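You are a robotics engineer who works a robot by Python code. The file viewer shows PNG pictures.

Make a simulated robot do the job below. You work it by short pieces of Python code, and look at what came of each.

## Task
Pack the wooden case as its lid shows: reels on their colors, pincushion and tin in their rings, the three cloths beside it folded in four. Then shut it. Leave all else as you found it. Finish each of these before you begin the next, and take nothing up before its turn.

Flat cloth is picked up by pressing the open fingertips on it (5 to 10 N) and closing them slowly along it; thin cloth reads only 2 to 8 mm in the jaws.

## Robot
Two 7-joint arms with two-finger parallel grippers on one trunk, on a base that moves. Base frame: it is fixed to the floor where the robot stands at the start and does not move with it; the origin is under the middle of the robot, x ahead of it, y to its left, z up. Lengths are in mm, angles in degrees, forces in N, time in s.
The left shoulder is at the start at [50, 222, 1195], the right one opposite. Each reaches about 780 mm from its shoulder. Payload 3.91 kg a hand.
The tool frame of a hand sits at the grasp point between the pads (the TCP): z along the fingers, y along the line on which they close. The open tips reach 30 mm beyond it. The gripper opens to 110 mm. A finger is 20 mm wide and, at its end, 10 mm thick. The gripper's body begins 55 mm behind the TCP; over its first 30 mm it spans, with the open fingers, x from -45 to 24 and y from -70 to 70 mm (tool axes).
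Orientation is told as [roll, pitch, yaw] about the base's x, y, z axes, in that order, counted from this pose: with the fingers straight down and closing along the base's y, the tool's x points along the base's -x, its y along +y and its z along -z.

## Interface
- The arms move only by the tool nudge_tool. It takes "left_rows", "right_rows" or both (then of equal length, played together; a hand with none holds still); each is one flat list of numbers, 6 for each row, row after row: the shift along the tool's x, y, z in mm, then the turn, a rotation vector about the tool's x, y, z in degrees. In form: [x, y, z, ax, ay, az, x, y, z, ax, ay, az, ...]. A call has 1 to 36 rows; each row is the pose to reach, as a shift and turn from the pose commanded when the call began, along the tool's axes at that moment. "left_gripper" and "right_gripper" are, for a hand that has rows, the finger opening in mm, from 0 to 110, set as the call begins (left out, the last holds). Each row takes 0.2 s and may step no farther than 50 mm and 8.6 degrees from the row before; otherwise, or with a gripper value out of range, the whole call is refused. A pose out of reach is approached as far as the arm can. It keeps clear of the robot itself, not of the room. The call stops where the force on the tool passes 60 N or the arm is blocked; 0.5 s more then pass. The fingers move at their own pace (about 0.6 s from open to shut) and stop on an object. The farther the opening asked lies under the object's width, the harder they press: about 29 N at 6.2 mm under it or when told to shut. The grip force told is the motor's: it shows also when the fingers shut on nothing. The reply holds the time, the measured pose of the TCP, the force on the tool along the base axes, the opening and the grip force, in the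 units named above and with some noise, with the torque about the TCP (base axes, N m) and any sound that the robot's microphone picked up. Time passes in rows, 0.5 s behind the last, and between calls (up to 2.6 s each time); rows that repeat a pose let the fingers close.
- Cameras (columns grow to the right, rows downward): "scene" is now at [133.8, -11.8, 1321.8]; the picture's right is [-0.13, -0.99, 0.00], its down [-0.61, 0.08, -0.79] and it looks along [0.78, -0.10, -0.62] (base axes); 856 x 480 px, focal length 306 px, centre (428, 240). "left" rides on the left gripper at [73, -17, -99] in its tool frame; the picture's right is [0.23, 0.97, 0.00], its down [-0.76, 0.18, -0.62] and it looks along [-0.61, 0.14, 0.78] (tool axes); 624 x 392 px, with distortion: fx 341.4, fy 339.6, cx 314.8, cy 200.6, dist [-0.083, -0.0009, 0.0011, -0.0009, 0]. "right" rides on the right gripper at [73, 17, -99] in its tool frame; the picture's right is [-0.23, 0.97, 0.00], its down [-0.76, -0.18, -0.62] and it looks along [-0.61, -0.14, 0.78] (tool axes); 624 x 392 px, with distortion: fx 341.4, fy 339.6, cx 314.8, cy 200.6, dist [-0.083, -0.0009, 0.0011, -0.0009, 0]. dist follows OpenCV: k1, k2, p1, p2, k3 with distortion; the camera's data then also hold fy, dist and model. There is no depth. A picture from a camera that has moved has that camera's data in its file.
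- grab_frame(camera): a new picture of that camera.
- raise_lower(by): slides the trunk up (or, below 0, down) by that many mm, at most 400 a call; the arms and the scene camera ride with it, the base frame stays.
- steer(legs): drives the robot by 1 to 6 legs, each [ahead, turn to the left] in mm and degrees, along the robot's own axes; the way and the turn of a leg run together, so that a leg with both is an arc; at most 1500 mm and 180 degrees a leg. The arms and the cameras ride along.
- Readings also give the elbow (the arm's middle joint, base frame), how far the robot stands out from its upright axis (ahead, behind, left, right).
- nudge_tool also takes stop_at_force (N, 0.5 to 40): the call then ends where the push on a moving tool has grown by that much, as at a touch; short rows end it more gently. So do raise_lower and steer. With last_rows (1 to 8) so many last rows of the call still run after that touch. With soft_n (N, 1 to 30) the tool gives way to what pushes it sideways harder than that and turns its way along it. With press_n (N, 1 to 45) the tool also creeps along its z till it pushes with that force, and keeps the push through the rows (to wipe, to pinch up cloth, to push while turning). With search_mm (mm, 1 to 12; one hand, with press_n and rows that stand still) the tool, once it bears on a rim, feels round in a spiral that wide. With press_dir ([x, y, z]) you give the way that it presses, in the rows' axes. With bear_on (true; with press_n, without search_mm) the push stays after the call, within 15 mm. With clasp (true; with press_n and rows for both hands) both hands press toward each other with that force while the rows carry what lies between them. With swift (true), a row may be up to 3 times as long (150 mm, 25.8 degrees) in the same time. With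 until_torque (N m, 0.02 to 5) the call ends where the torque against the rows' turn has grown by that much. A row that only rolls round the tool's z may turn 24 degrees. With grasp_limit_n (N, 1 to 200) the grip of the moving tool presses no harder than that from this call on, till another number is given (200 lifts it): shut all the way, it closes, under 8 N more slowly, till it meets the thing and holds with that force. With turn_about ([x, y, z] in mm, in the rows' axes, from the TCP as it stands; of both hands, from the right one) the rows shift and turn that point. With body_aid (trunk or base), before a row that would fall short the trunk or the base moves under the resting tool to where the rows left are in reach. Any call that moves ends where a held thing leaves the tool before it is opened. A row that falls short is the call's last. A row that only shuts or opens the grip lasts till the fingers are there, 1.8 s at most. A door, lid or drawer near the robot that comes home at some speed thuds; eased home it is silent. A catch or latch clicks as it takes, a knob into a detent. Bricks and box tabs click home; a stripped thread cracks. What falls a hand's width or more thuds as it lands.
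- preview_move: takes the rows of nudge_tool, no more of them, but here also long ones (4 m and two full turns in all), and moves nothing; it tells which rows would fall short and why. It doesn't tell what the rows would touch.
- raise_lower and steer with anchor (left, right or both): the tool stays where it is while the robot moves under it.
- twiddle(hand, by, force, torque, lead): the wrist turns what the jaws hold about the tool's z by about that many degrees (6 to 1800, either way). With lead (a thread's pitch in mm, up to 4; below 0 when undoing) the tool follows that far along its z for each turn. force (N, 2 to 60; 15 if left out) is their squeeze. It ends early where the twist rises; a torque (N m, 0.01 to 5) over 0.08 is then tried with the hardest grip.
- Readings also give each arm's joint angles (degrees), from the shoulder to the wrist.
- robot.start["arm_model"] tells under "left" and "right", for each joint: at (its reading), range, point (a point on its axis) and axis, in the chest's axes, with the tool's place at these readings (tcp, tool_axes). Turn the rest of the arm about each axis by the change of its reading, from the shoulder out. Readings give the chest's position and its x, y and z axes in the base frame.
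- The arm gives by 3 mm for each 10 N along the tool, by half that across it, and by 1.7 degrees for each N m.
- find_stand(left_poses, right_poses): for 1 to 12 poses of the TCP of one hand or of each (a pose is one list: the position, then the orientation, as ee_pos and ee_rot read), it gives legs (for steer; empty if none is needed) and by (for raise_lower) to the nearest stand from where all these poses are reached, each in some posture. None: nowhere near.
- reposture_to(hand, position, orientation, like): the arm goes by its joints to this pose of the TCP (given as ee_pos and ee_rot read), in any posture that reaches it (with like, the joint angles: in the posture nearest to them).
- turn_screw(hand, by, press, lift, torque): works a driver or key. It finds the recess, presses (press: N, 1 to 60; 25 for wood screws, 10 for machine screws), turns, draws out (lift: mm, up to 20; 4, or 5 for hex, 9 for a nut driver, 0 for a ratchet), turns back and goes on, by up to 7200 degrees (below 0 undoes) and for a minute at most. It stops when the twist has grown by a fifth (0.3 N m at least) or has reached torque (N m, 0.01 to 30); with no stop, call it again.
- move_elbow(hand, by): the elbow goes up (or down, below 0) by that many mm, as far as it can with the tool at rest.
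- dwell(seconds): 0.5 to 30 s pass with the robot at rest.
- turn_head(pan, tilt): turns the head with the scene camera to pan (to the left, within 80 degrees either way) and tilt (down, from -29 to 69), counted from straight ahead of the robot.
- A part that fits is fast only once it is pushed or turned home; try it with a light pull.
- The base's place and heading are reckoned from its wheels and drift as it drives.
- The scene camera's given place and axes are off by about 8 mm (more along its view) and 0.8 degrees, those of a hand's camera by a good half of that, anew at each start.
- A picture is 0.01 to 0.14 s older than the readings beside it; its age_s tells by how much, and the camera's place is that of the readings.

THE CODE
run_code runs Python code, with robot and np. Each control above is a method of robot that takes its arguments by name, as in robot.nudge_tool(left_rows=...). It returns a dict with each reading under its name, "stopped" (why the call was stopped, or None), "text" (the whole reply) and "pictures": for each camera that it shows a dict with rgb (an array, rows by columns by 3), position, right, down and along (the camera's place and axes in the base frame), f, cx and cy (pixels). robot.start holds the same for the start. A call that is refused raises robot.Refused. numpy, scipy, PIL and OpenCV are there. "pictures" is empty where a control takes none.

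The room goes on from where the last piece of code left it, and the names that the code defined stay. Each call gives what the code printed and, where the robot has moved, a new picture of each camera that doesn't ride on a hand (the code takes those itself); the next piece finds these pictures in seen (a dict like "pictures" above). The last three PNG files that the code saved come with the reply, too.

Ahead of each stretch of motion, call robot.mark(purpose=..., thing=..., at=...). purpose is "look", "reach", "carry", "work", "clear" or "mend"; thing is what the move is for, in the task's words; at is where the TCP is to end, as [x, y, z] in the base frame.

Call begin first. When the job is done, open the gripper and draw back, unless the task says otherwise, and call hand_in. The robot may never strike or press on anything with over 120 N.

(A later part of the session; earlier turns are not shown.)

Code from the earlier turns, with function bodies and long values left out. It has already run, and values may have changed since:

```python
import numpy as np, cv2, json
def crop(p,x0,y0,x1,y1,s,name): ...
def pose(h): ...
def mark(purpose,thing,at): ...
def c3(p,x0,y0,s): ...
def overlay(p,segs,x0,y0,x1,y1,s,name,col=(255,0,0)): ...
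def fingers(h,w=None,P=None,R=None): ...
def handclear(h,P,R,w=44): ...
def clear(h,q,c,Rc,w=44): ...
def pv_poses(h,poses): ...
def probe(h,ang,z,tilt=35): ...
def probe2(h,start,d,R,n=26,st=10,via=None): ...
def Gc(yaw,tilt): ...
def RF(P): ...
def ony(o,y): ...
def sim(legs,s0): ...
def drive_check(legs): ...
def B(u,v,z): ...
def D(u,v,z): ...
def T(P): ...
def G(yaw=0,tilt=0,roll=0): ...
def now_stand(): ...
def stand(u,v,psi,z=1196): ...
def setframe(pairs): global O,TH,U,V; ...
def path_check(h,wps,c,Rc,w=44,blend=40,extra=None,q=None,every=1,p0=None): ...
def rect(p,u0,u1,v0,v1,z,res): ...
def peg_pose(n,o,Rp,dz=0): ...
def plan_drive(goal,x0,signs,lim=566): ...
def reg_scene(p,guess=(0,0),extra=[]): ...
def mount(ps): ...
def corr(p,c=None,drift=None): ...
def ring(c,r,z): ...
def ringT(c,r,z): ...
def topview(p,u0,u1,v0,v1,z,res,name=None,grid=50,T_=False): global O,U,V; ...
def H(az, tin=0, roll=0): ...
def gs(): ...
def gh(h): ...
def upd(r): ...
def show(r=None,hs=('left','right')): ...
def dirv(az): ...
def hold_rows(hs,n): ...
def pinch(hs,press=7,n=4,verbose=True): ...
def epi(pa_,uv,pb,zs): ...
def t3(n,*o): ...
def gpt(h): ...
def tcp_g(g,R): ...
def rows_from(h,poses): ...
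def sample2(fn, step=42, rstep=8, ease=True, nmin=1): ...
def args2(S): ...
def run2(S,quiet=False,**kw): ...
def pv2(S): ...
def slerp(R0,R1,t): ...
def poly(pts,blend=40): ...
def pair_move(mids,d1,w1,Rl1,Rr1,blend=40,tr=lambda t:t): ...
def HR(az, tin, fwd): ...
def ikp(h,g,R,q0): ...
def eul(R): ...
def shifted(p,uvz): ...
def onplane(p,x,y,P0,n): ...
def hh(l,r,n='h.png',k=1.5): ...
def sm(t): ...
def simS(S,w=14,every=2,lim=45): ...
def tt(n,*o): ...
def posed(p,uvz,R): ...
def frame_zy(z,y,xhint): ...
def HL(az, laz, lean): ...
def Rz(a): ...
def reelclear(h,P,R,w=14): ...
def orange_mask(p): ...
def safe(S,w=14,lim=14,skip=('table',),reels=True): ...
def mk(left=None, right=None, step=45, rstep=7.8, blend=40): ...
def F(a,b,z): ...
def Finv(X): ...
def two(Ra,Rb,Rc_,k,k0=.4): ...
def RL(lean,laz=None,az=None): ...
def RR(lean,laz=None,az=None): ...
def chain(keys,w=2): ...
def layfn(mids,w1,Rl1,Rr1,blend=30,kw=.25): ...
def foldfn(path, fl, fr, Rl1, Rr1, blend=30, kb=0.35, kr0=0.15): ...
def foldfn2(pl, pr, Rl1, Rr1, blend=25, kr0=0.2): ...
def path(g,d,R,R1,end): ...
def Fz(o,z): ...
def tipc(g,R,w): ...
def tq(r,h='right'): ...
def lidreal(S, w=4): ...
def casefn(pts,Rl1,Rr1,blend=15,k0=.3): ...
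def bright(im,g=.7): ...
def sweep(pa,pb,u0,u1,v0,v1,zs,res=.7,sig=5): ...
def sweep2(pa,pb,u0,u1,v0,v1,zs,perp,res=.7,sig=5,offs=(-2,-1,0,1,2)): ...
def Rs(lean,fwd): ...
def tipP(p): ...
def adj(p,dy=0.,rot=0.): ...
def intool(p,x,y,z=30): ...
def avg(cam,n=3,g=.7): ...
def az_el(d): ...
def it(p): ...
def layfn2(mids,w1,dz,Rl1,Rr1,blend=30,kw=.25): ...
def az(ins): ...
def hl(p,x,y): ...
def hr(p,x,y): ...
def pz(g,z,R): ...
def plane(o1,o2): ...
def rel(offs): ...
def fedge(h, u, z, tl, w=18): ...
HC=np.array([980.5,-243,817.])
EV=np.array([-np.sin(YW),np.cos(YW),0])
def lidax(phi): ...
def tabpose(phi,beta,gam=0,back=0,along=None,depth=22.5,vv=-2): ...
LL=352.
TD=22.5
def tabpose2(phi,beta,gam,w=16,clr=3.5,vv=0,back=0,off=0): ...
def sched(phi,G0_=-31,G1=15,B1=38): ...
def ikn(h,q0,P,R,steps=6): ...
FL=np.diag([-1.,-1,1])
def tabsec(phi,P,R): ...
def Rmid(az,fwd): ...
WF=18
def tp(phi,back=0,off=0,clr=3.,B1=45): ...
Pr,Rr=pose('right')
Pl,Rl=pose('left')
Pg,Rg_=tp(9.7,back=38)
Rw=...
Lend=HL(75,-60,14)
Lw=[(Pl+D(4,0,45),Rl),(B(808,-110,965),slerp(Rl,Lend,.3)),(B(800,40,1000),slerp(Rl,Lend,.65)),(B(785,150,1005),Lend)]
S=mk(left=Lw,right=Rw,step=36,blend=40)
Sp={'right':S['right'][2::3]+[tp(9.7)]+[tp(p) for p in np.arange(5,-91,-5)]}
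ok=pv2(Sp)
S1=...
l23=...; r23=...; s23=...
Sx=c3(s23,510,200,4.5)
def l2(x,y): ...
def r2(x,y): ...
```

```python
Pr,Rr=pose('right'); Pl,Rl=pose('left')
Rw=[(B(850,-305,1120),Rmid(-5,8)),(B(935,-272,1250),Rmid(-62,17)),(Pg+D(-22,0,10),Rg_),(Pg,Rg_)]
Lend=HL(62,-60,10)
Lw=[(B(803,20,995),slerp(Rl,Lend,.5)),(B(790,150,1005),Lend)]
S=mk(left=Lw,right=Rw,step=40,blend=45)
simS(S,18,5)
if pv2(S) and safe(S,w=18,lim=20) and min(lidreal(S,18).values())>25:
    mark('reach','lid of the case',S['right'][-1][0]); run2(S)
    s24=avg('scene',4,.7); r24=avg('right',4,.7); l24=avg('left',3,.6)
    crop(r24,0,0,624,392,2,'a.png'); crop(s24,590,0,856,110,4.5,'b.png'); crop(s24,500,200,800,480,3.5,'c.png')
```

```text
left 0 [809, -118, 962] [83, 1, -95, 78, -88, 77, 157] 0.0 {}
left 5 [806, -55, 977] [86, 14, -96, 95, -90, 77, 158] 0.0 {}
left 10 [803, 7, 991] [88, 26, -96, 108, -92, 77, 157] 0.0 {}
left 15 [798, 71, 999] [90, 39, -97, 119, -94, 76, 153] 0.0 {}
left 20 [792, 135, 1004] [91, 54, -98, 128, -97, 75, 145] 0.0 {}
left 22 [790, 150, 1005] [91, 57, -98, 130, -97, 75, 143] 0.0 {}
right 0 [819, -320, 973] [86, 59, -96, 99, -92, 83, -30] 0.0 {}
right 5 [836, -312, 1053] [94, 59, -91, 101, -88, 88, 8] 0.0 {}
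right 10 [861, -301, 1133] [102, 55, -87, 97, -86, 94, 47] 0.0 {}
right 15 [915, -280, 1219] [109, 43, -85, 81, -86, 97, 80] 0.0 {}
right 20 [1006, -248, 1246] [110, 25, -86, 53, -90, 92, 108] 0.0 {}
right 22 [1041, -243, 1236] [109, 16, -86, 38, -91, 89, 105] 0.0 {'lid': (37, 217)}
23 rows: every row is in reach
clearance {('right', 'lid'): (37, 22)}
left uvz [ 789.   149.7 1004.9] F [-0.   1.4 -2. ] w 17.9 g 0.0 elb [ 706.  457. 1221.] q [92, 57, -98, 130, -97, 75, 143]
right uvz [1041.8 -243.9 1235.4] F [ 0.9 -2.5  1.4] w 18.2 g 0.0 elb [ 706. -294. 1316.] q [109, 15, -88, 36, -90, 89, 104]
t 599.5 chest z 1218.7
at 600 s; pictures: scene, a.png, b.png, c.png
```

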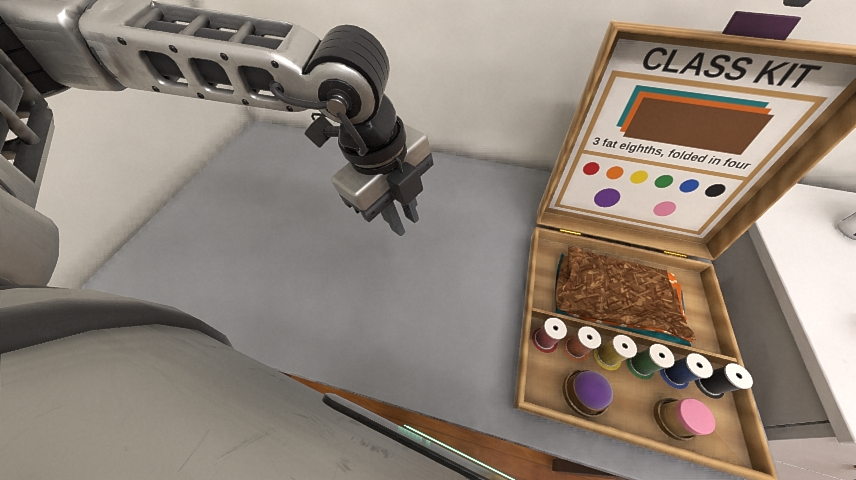

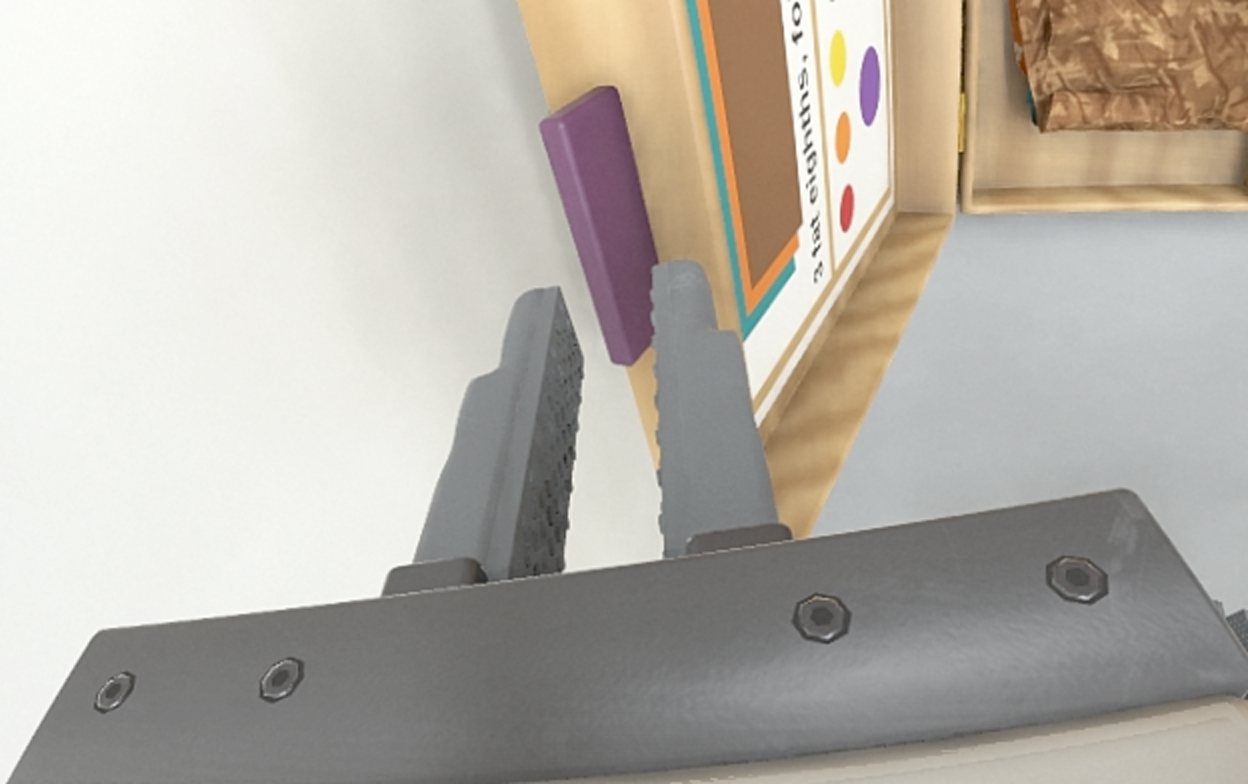

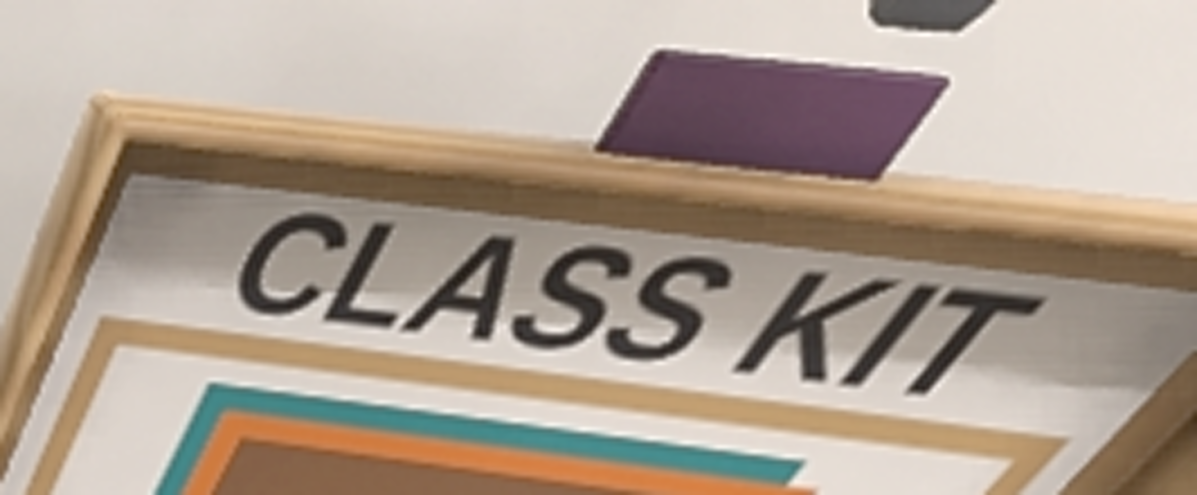

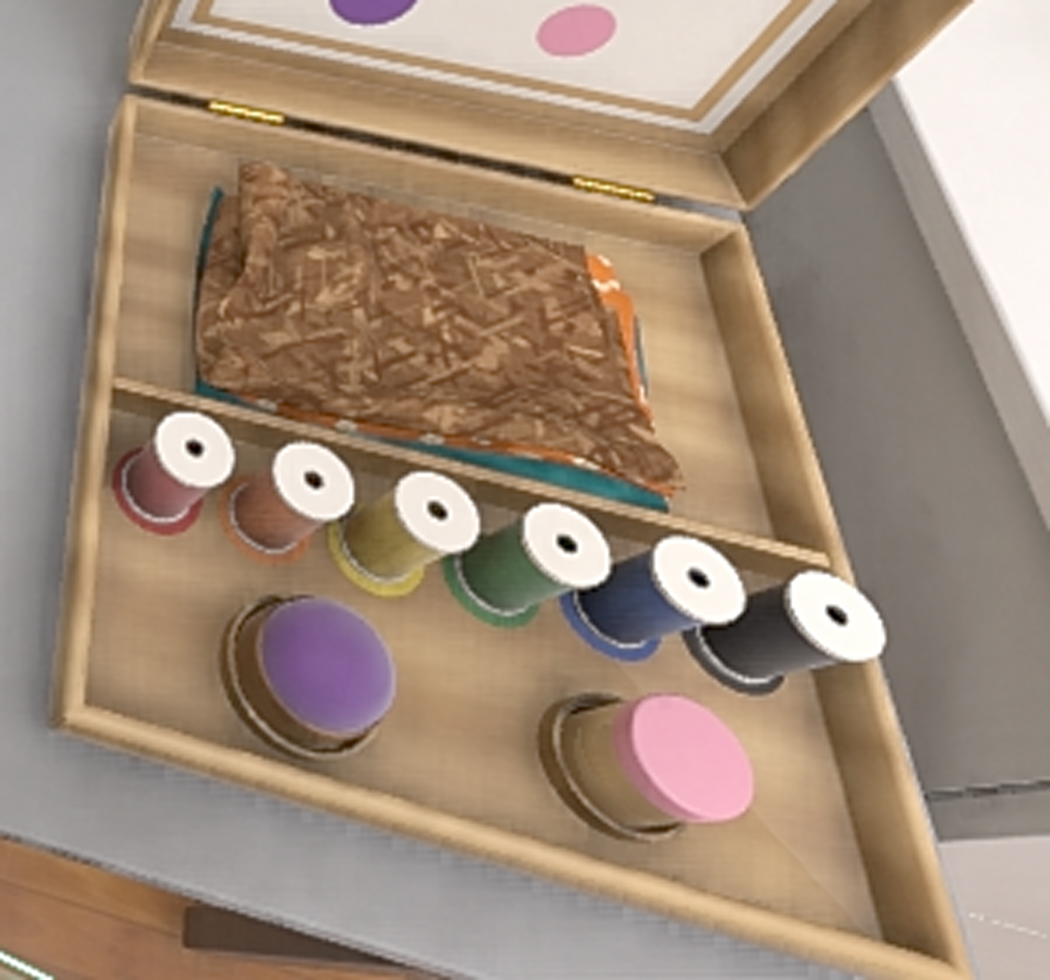

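```python
A_=c3(s24,590,0,4.5); R2=c3(r24,0,0,2)
up,bk=lidax(9.7)
def lf(p): d=np.array(p)-HC; return np.round([d@up,d@bk,d@EV],1)
for n,a,b in(('TR front',(947,80),(563,116)),('TL front',(663,57),(633,366)),('BR front',(878,180),(617,88)),('TL back',(655,49),(613,362))):
    p=tt(n,A_(*a),R2(*b)); print('   along,depth,v',lf(p))
def LP(a,d,v,phi=9.7): up,bk=lidax(phi); return B(*(HC+up*a+bk*d+EV*v))
def tabsegs(phi,v0=-32,v1=36):
    sg=[[LP(a,d,v,phi) for a,d in((LL,TD-2.7),(LL+23,TD-2.7),(LL+23,TD+2.7),(LL,TD+2.7),(LL,TD-2.7))] for v in(v0,v1)]
    sg+=[[LP(LL+23,d,v,phi) for v in(v0,v1)] for d in(TD-2.7,TD+2.7)]+[[LP(LL,d,v,phi) for v in np.linspace(-80,170,12)] for d in(0,45)]
    return sg
overlay(r24,tabsegs(9.7)+fingers('right'),230,0,430,240,4,'a.png')
```

```text
TR front [1067.7 -278.4 1181.4] [0.8, 0.8]
   along,depth,v [373.9  24.8 -34.8]
TL front [1067.4 -209.8 1181.6] [0.4, 0.4]
   along,depth,v [374.   24.   33.8]
BR front [1062.9 -278.1 1159.9] [0.1, 0.1]
   along,depth,v [351.9  23.7 -34.5]
TL back [1074.1 -210.1 1181.1] [0.1, 0.1]
   along,depth,v [374.6  30.7  33.6]
at 600 s; pictures: a.png
```

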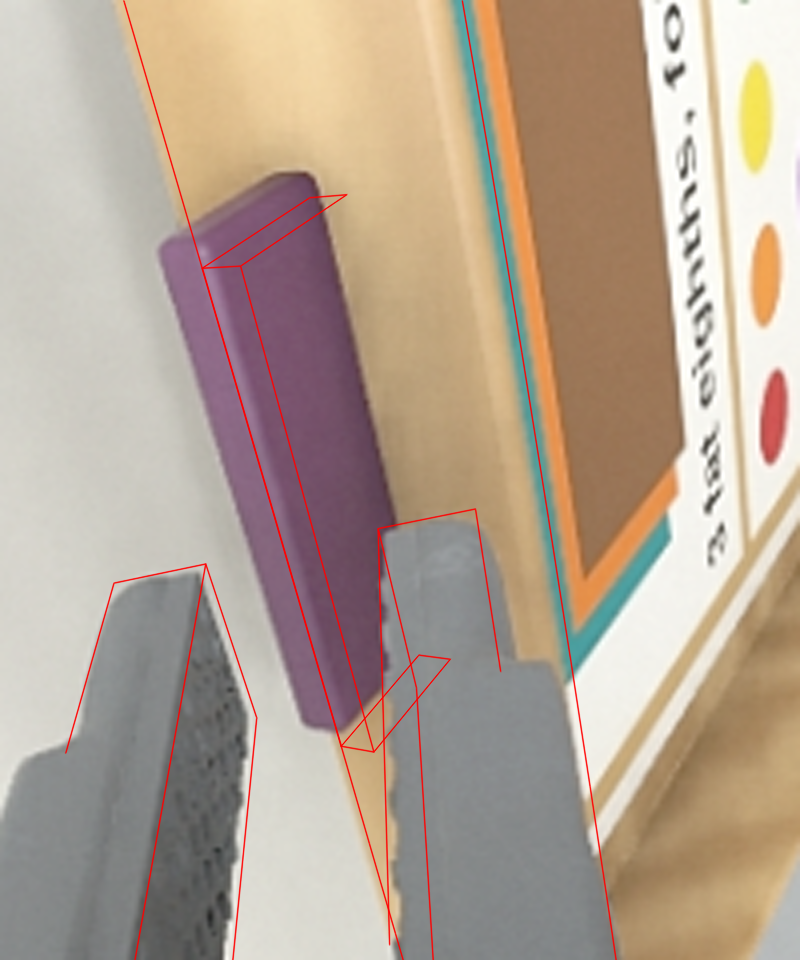

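```python
TD=24.5; PH0=10.1
def sched(phi,G0_=-31,G1=14,B1=45):
    gam=np.interp(-phi,[-PH0,25,45,90],[G0_,3,G1,G1-3]); beta=B1*sm((-phi-8)/50)
    return beta,gam
def tp(phi,back=0,off=0,clr=None,B1=45):
    if clr is None: clr=np.interp(-phi,[-PH0,5,60,90],[1.,2.5,3.,3.])
    P,R=tabpose2(phi,*sched(phi,B1=B1),w=WF,clr=clr,back=back,off=off); return P,R@FL
def tabsec(phi,P,R):
    up,bk=lidax(phi); return [(R.T@(B(*(HC+up*a+bk*d))-P)).round(1)[1:].tolist() for a,d in((LL,TD-3),(LL+22,TD-3),(LL+22,TD+3),(LL,TD+3))]
print(tabsec(PH0,*tp(PH0)))
S=mk(right=[tp(PH0,back=18),tp(PH0)],step=10,blend=10)
if pv2(S):
    mark('reach','tab of the lid',S['right'][-1][0]); run2(S)
    print(tabsec(PH0,*pose('right')))
    s25=avg('scene',4,.7); r25=avg('right',4,.7)
    overlay(r25,tabsegs(PH0,-34.5,33.7),230,0,430,260,4,'a.png'); crop(s25,690,0,856,80,7,'b.png')
```

```text
[[10.8, 36.1], [-0.5, 17.2], [-5.7, 20.3], [5.7, 39.2]]
6 rows: every row is in reach
right uvz [1061.  -243.3 1197.8] F [ 0.2 -0.7  0.3] w 18.2 g 0.9 elb [ 717. -277. 1297.] q [105, 12, -88, 30, -91, 85, 101]
t 601.0 chest z 1218.8
[[11.3, 36.4], [0.0, 17.5], [-5.1, 20.6], [6.2, 39.5]]
at 601 s; pictures: scene, a.png, b.png
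```

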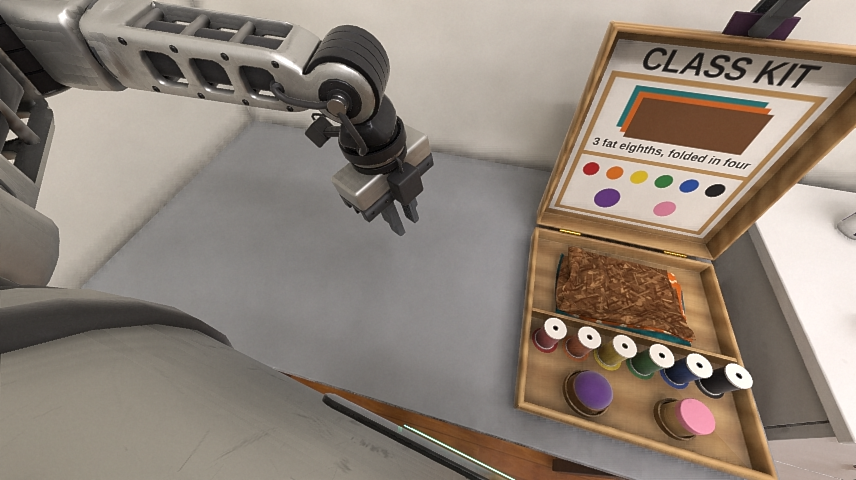

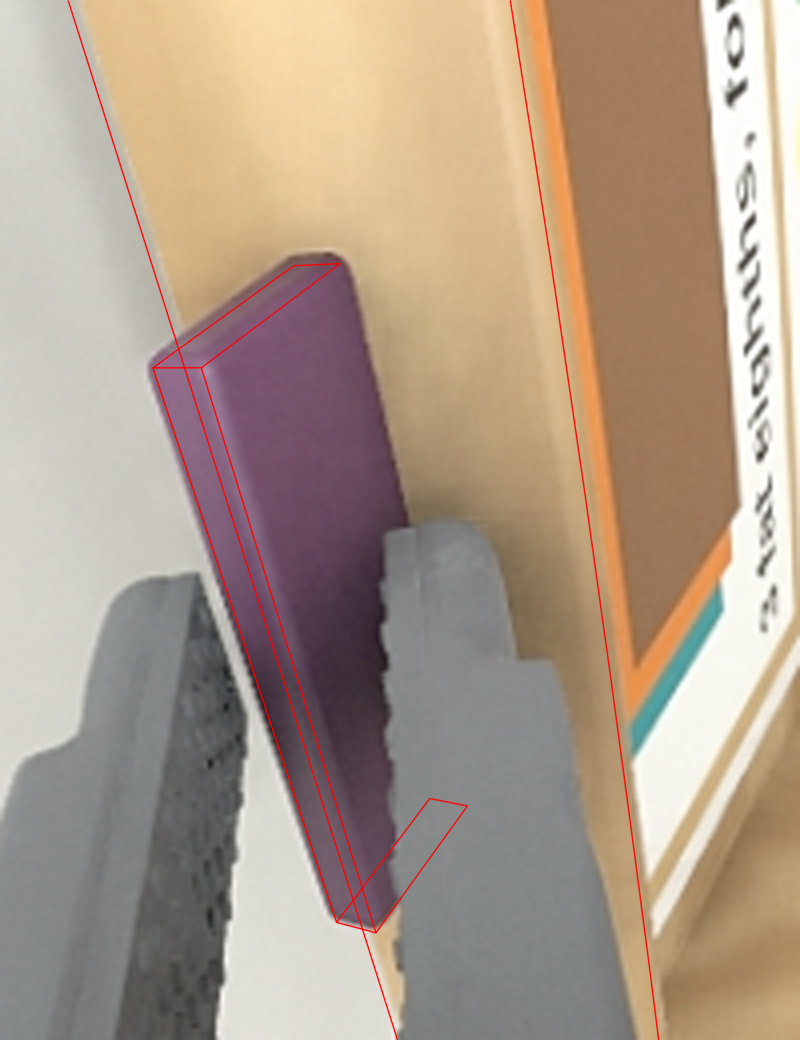

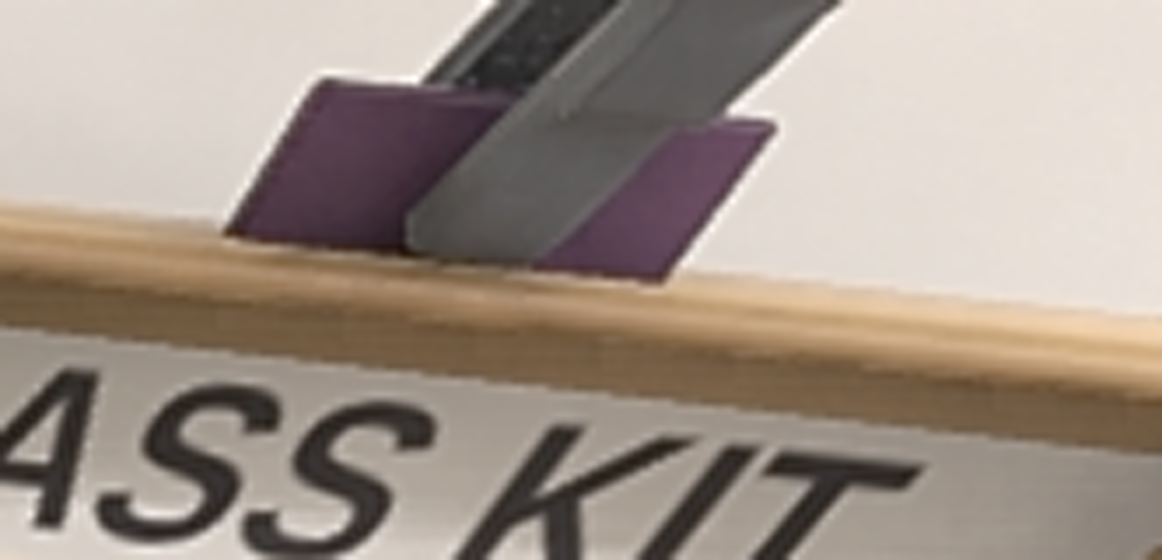

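```python
def arcS(p0,p1,step=20,**k): return sample2(lambda t:{'right':tp(p0+(p1-p0)*t,**k)},step=step,rstep=5)
S=arcS(PH0,-30,18)
if pv2(S):
    mark('work','lid of the case',tp(-90)[0]); run2(S)
    print(tabsec(-30,*pose('right')))
    s26=avg('scene',4,.7); r26=avg('right',4,.7); l26=avg('left',3,.7)
    overlay(r26,tabsegs(-30,-34.5,33.7),200,0,460,280,4,'a.png'); overlay(s26,tabsegs(-30,-34.5,33.7),500,0,856,400,2.5,'b.png')
```

```text
16 rows: every row is in reach
right uvz [ 809.5 -252.5 1165.7] F [1.  0.4 1.4] w 18.2 g 0.1 elb [ 520. -485. 1248.] q [102, 70, -82, 118, -79, 76, 129]
t 604.6 chest z 1219.5
[[1.3, 37.3], [3.5, 16.5], [-2.5, 15.9], [-4.7, 36.7]]
at 605 s; pictures: scene, a.png, b.png
```

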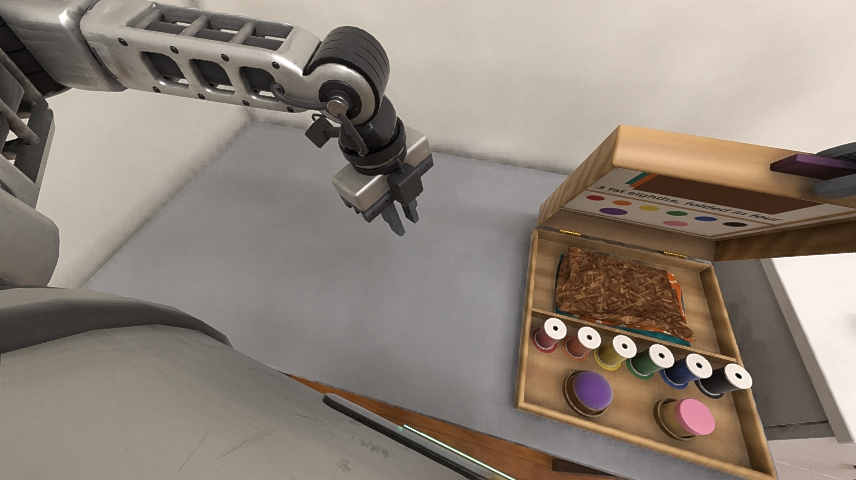

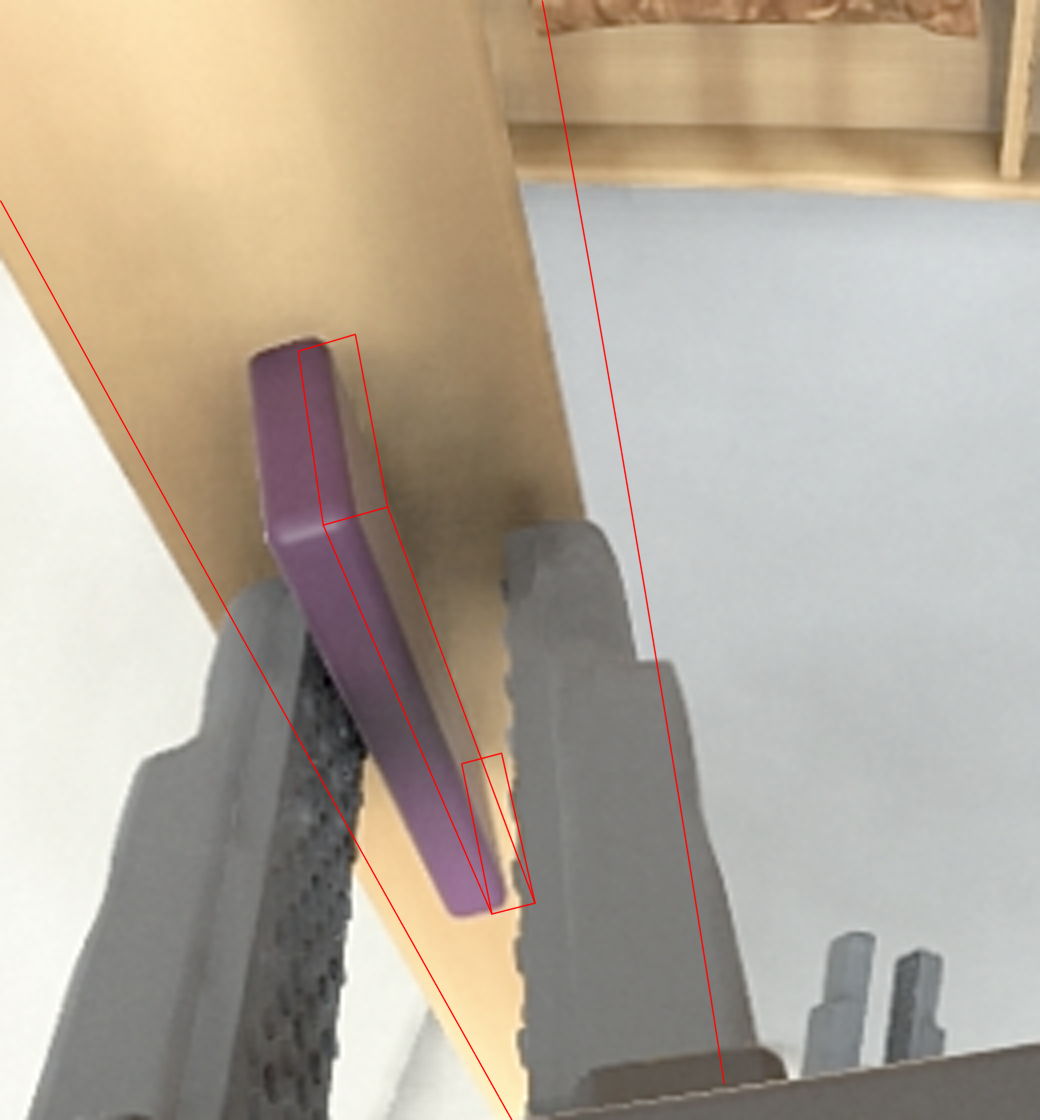

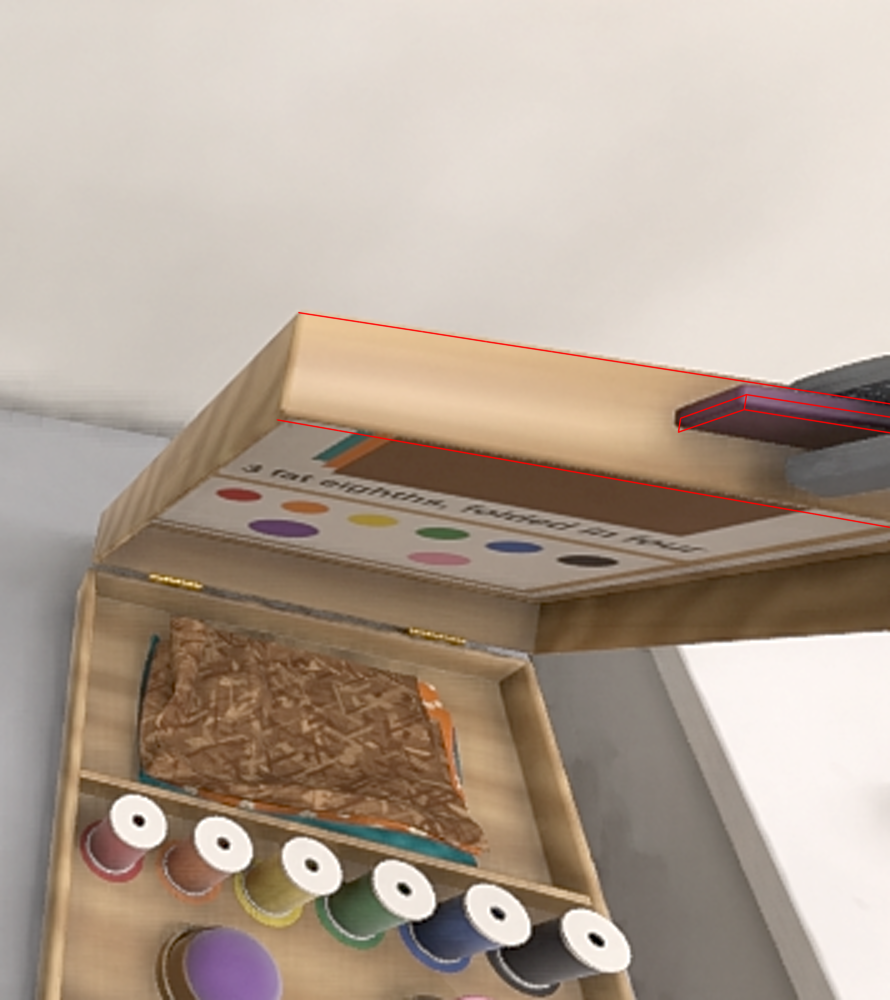

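```python
for off in(0,-8): print(off,handclear('right',*tp(-90,off=off),18))
S=arcS(-30,-85,19)
simS(S,18,4)
if pv2(S) and safe(S,w=18,skip=('lid',),lim=10):
    mark('work','lid of the case',tp(-90)[0]); run2(S)
    print(tabsec(-85,*pose('right')))
    s27=avg('scene',4,.7); r27=avg('right',4,.7); l27=avg('left',3,.7)
    overlay(r27,tabsegs(-85,-34.5,33.7),200,0,460,280,4,'a.png'); crop(l27,0,0,624,392,2,'b.png')
```

```text
0 {'case': 18, 'table': 41}
-8 {'case': 18, 'table': 33}
right 0 [800, -252, 1162] [101, 73, -81, 121, -77, 73, 128] 0.0 {}
right 4 [737, -259, 1121] [93, 94, -85, 131, -64, 56, 106] 0.0 {}
right 8 [684, -262, 1068] [89, 110, -101, 137, -50, 41, 68] 0.0 {}
right 12 [642, -262, 1006] [95, 121, -127, 136, -43, 35, 30] 0.0 {}
right 16 [612, -262, 937] [95, 117, -144, 126, -9, 33, -28] 0.19 {}
right 20 [598, -262, 879] [61, 84, -144, 112, 48, 56, -92] 0.0 {'case': (38, 161)}
21 rows: every row is in reach
clearance {('right', 'case'): (38, 20)}
right uvz [ 597.6 -262.5  878.5] F [ 0.3 -1.5 -2.7] w 18.6 g 1.7 elb [ 433. -495. 1186.] q [64, 84, -148, 112, 49, 57, -92]
t 609.5 chest z 1219.8
[[-0.7, 40.5], [3.7, 25.3], [-2.2, 24.5], [-6.5, 39.7]]
at 610 s; pictures: scene, a.png, b.png
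```

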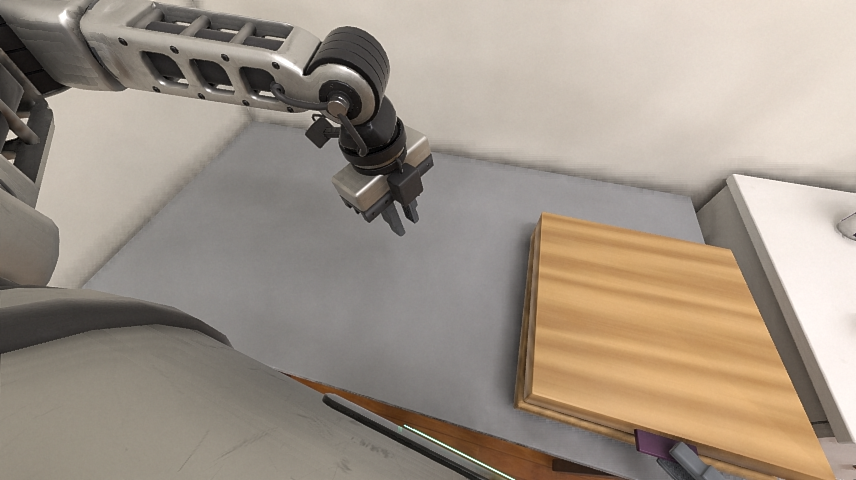

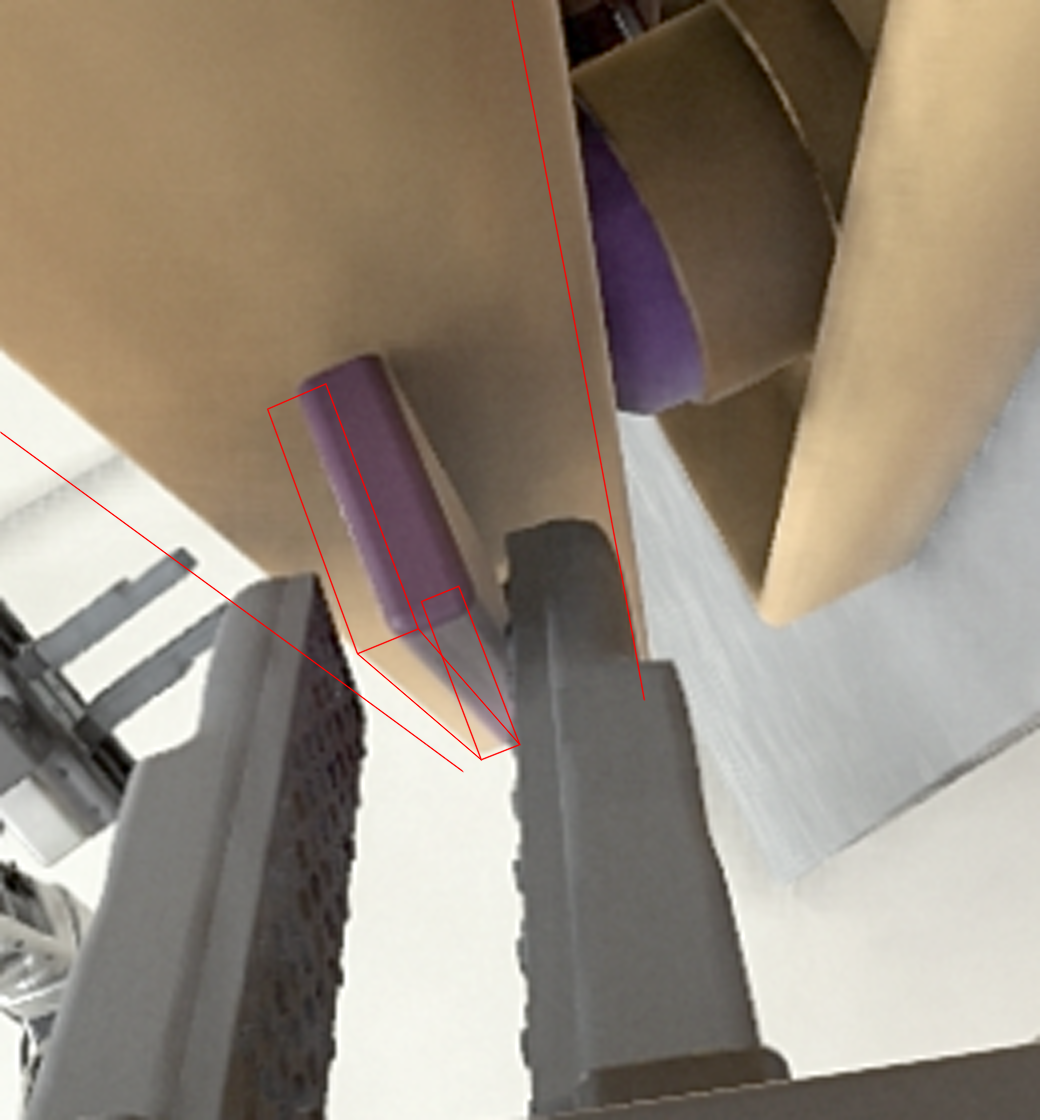

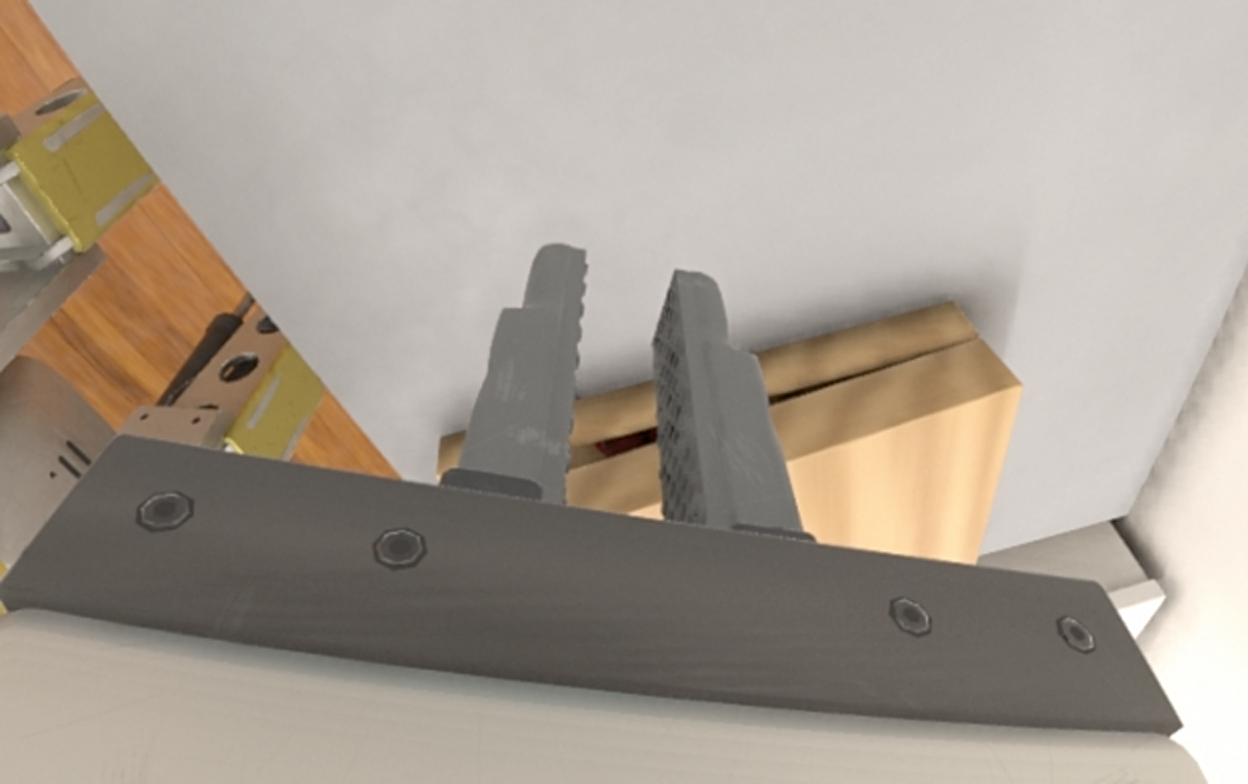

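```python
S=sample2(lambda t:{'right':tp(-85-5*t,clr=3-1.5*min(1,3*t),off=-1.5*t)},step=5,rstep=3)
if pv2(S) and safe(S,w=18,skip=('lid',),lim=10):
    mark('work','lid of the case',S['right'][-1][0]); run2(S)
    print(tabsec(-90,*pose('right')))
    s28=avg('scene',4,.7); r28=avg('right',4,.7); l28=avg('left',3,.7)
    overlay(r28,tabsegs(-90,-34.5,33.7),200,0,460,280,4,'a.png'); crop(l28,200,120,540,290,3.5,'b.png'); crop(s28,490,190,856,480,3,'c.png')
```

```text
9 rows: every row is in reach
clearance {('right', 'case'): (16, 8), ('right', 'table'): (39, 8)}
right uvz [ 595.5 -261.7  843.7] F [ 1.4 -0.1  0.1] w 18.2 g 0.1 elb [ 450. -487. 1143.] q [39, 76, -126, 101, 50, 65, -97]
t 611.7 chest z 1219.6
[[-1.1, 38.6], [3.1, 23.4], [-2.8, 22.6], [-7.0, 37.8]]
at 612 s; pictures: scene, a.png, b.png, c.png
```

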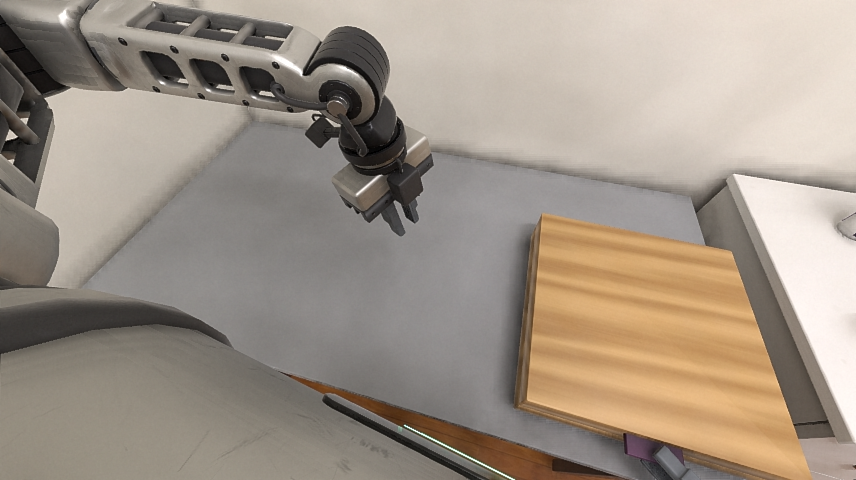

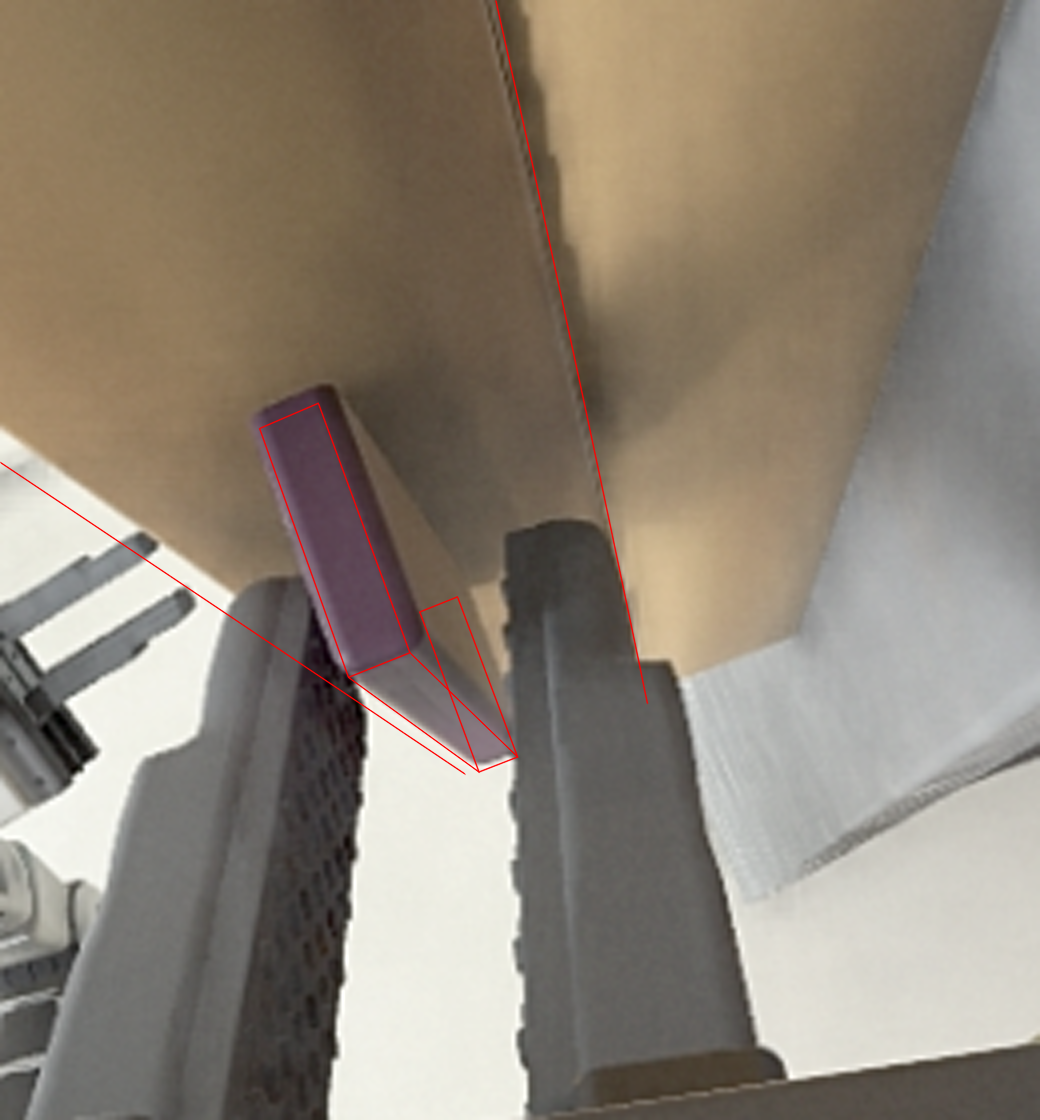

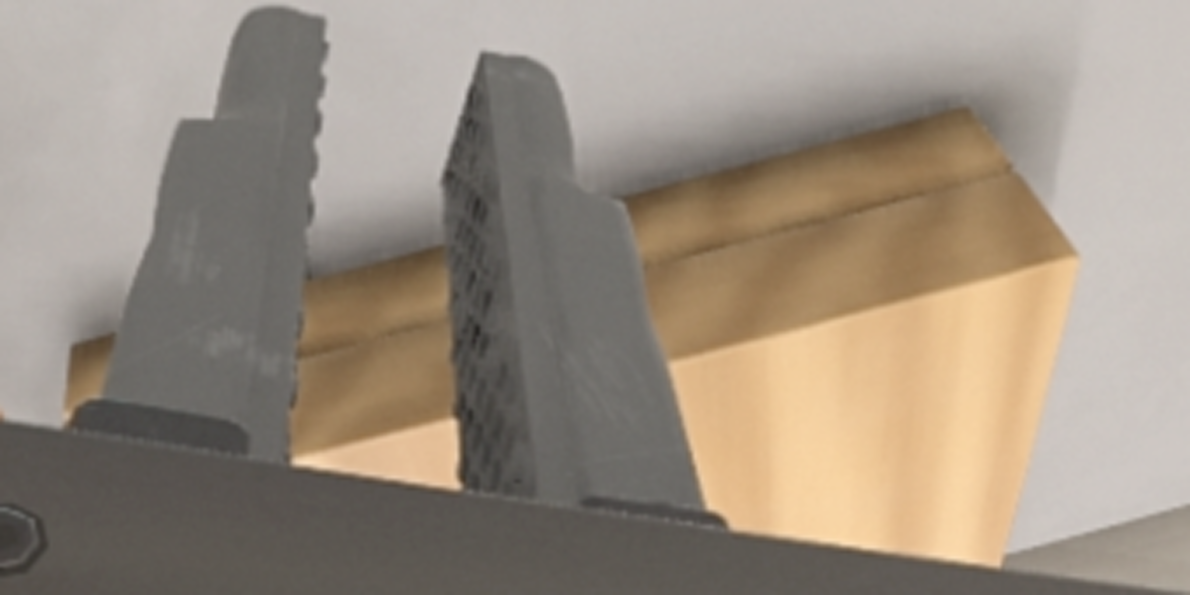

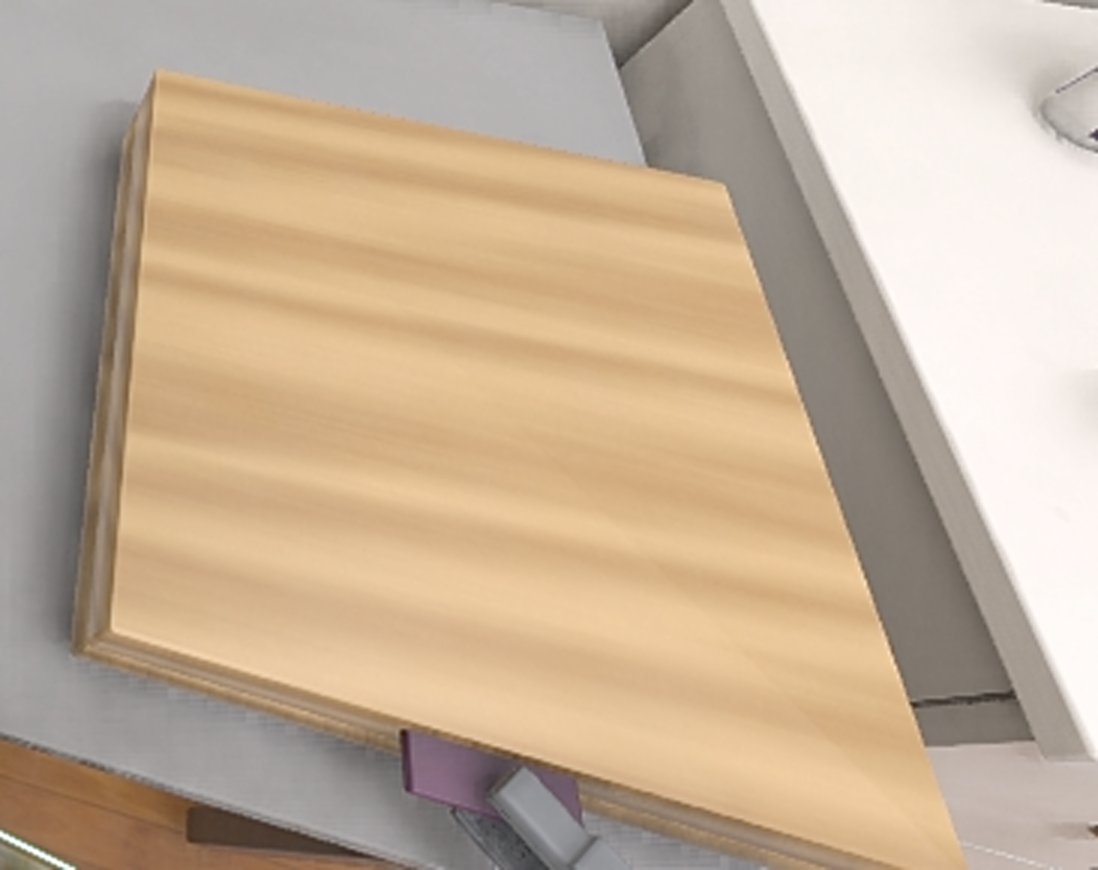

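```python
Pr,Rr=pose('right')
P1=Pr-Rr[:,2]*38; P2=B(552,-305,925)
S=mk(right=[(P1,Rr)],step=16)
Sall=mk(right=[(P1,Rr),(P2,Rr)],step=25,blend=20)
if pv2(Sall) and safe(Sall,w=18,skip=('lid',),lim=10):
    mark('clear','lid of the case',P2); run2(S,quiet=True)
    Pl,Rl=pose('left')
    S=mk(left=[(Pl+D(-20,15,20),Rl)],right=[(P2,Rr)],step=25)
    if pv2(S) and safe(S,w=80,skip=('lid',),lim=10): run2(S,left_gripper=80.,right_gripper=80.)
    s29=avg('scene',4,.7); r29=avg('right',4,.7); l29=avg('left',3,.7)
    hh(l29,r29,'a.png'); crop(s29,490,190,856,480,3,'b.png')
```

```text
6 rows: every row is in reach
clearance {('right', 'case'): (26, 0), ('right', 'table'): (41, 0)}
5 rows: every row is in reach
clearance {('right', 'table'): (26, 0)}
left uvz [ 769.   164.8 1025.2] F [ 1.1  1.1 -3. ] w 80.0 g 0.1 elb [ 686.  473. 1229.] q [94, 62, -96, 135, -94, 78, 144]
right uvz [ 552.2 -304.6  925.3] F [ 1.4  0.7 -1.1] w 80.3 g 0.0 elb [ 381. -491. 1232.] q [36, 98, -120, 112, 35, 66, -87]
t 614.2 chest z 1219.2
at 614 s; pictures: scene, a.png, b.png
```

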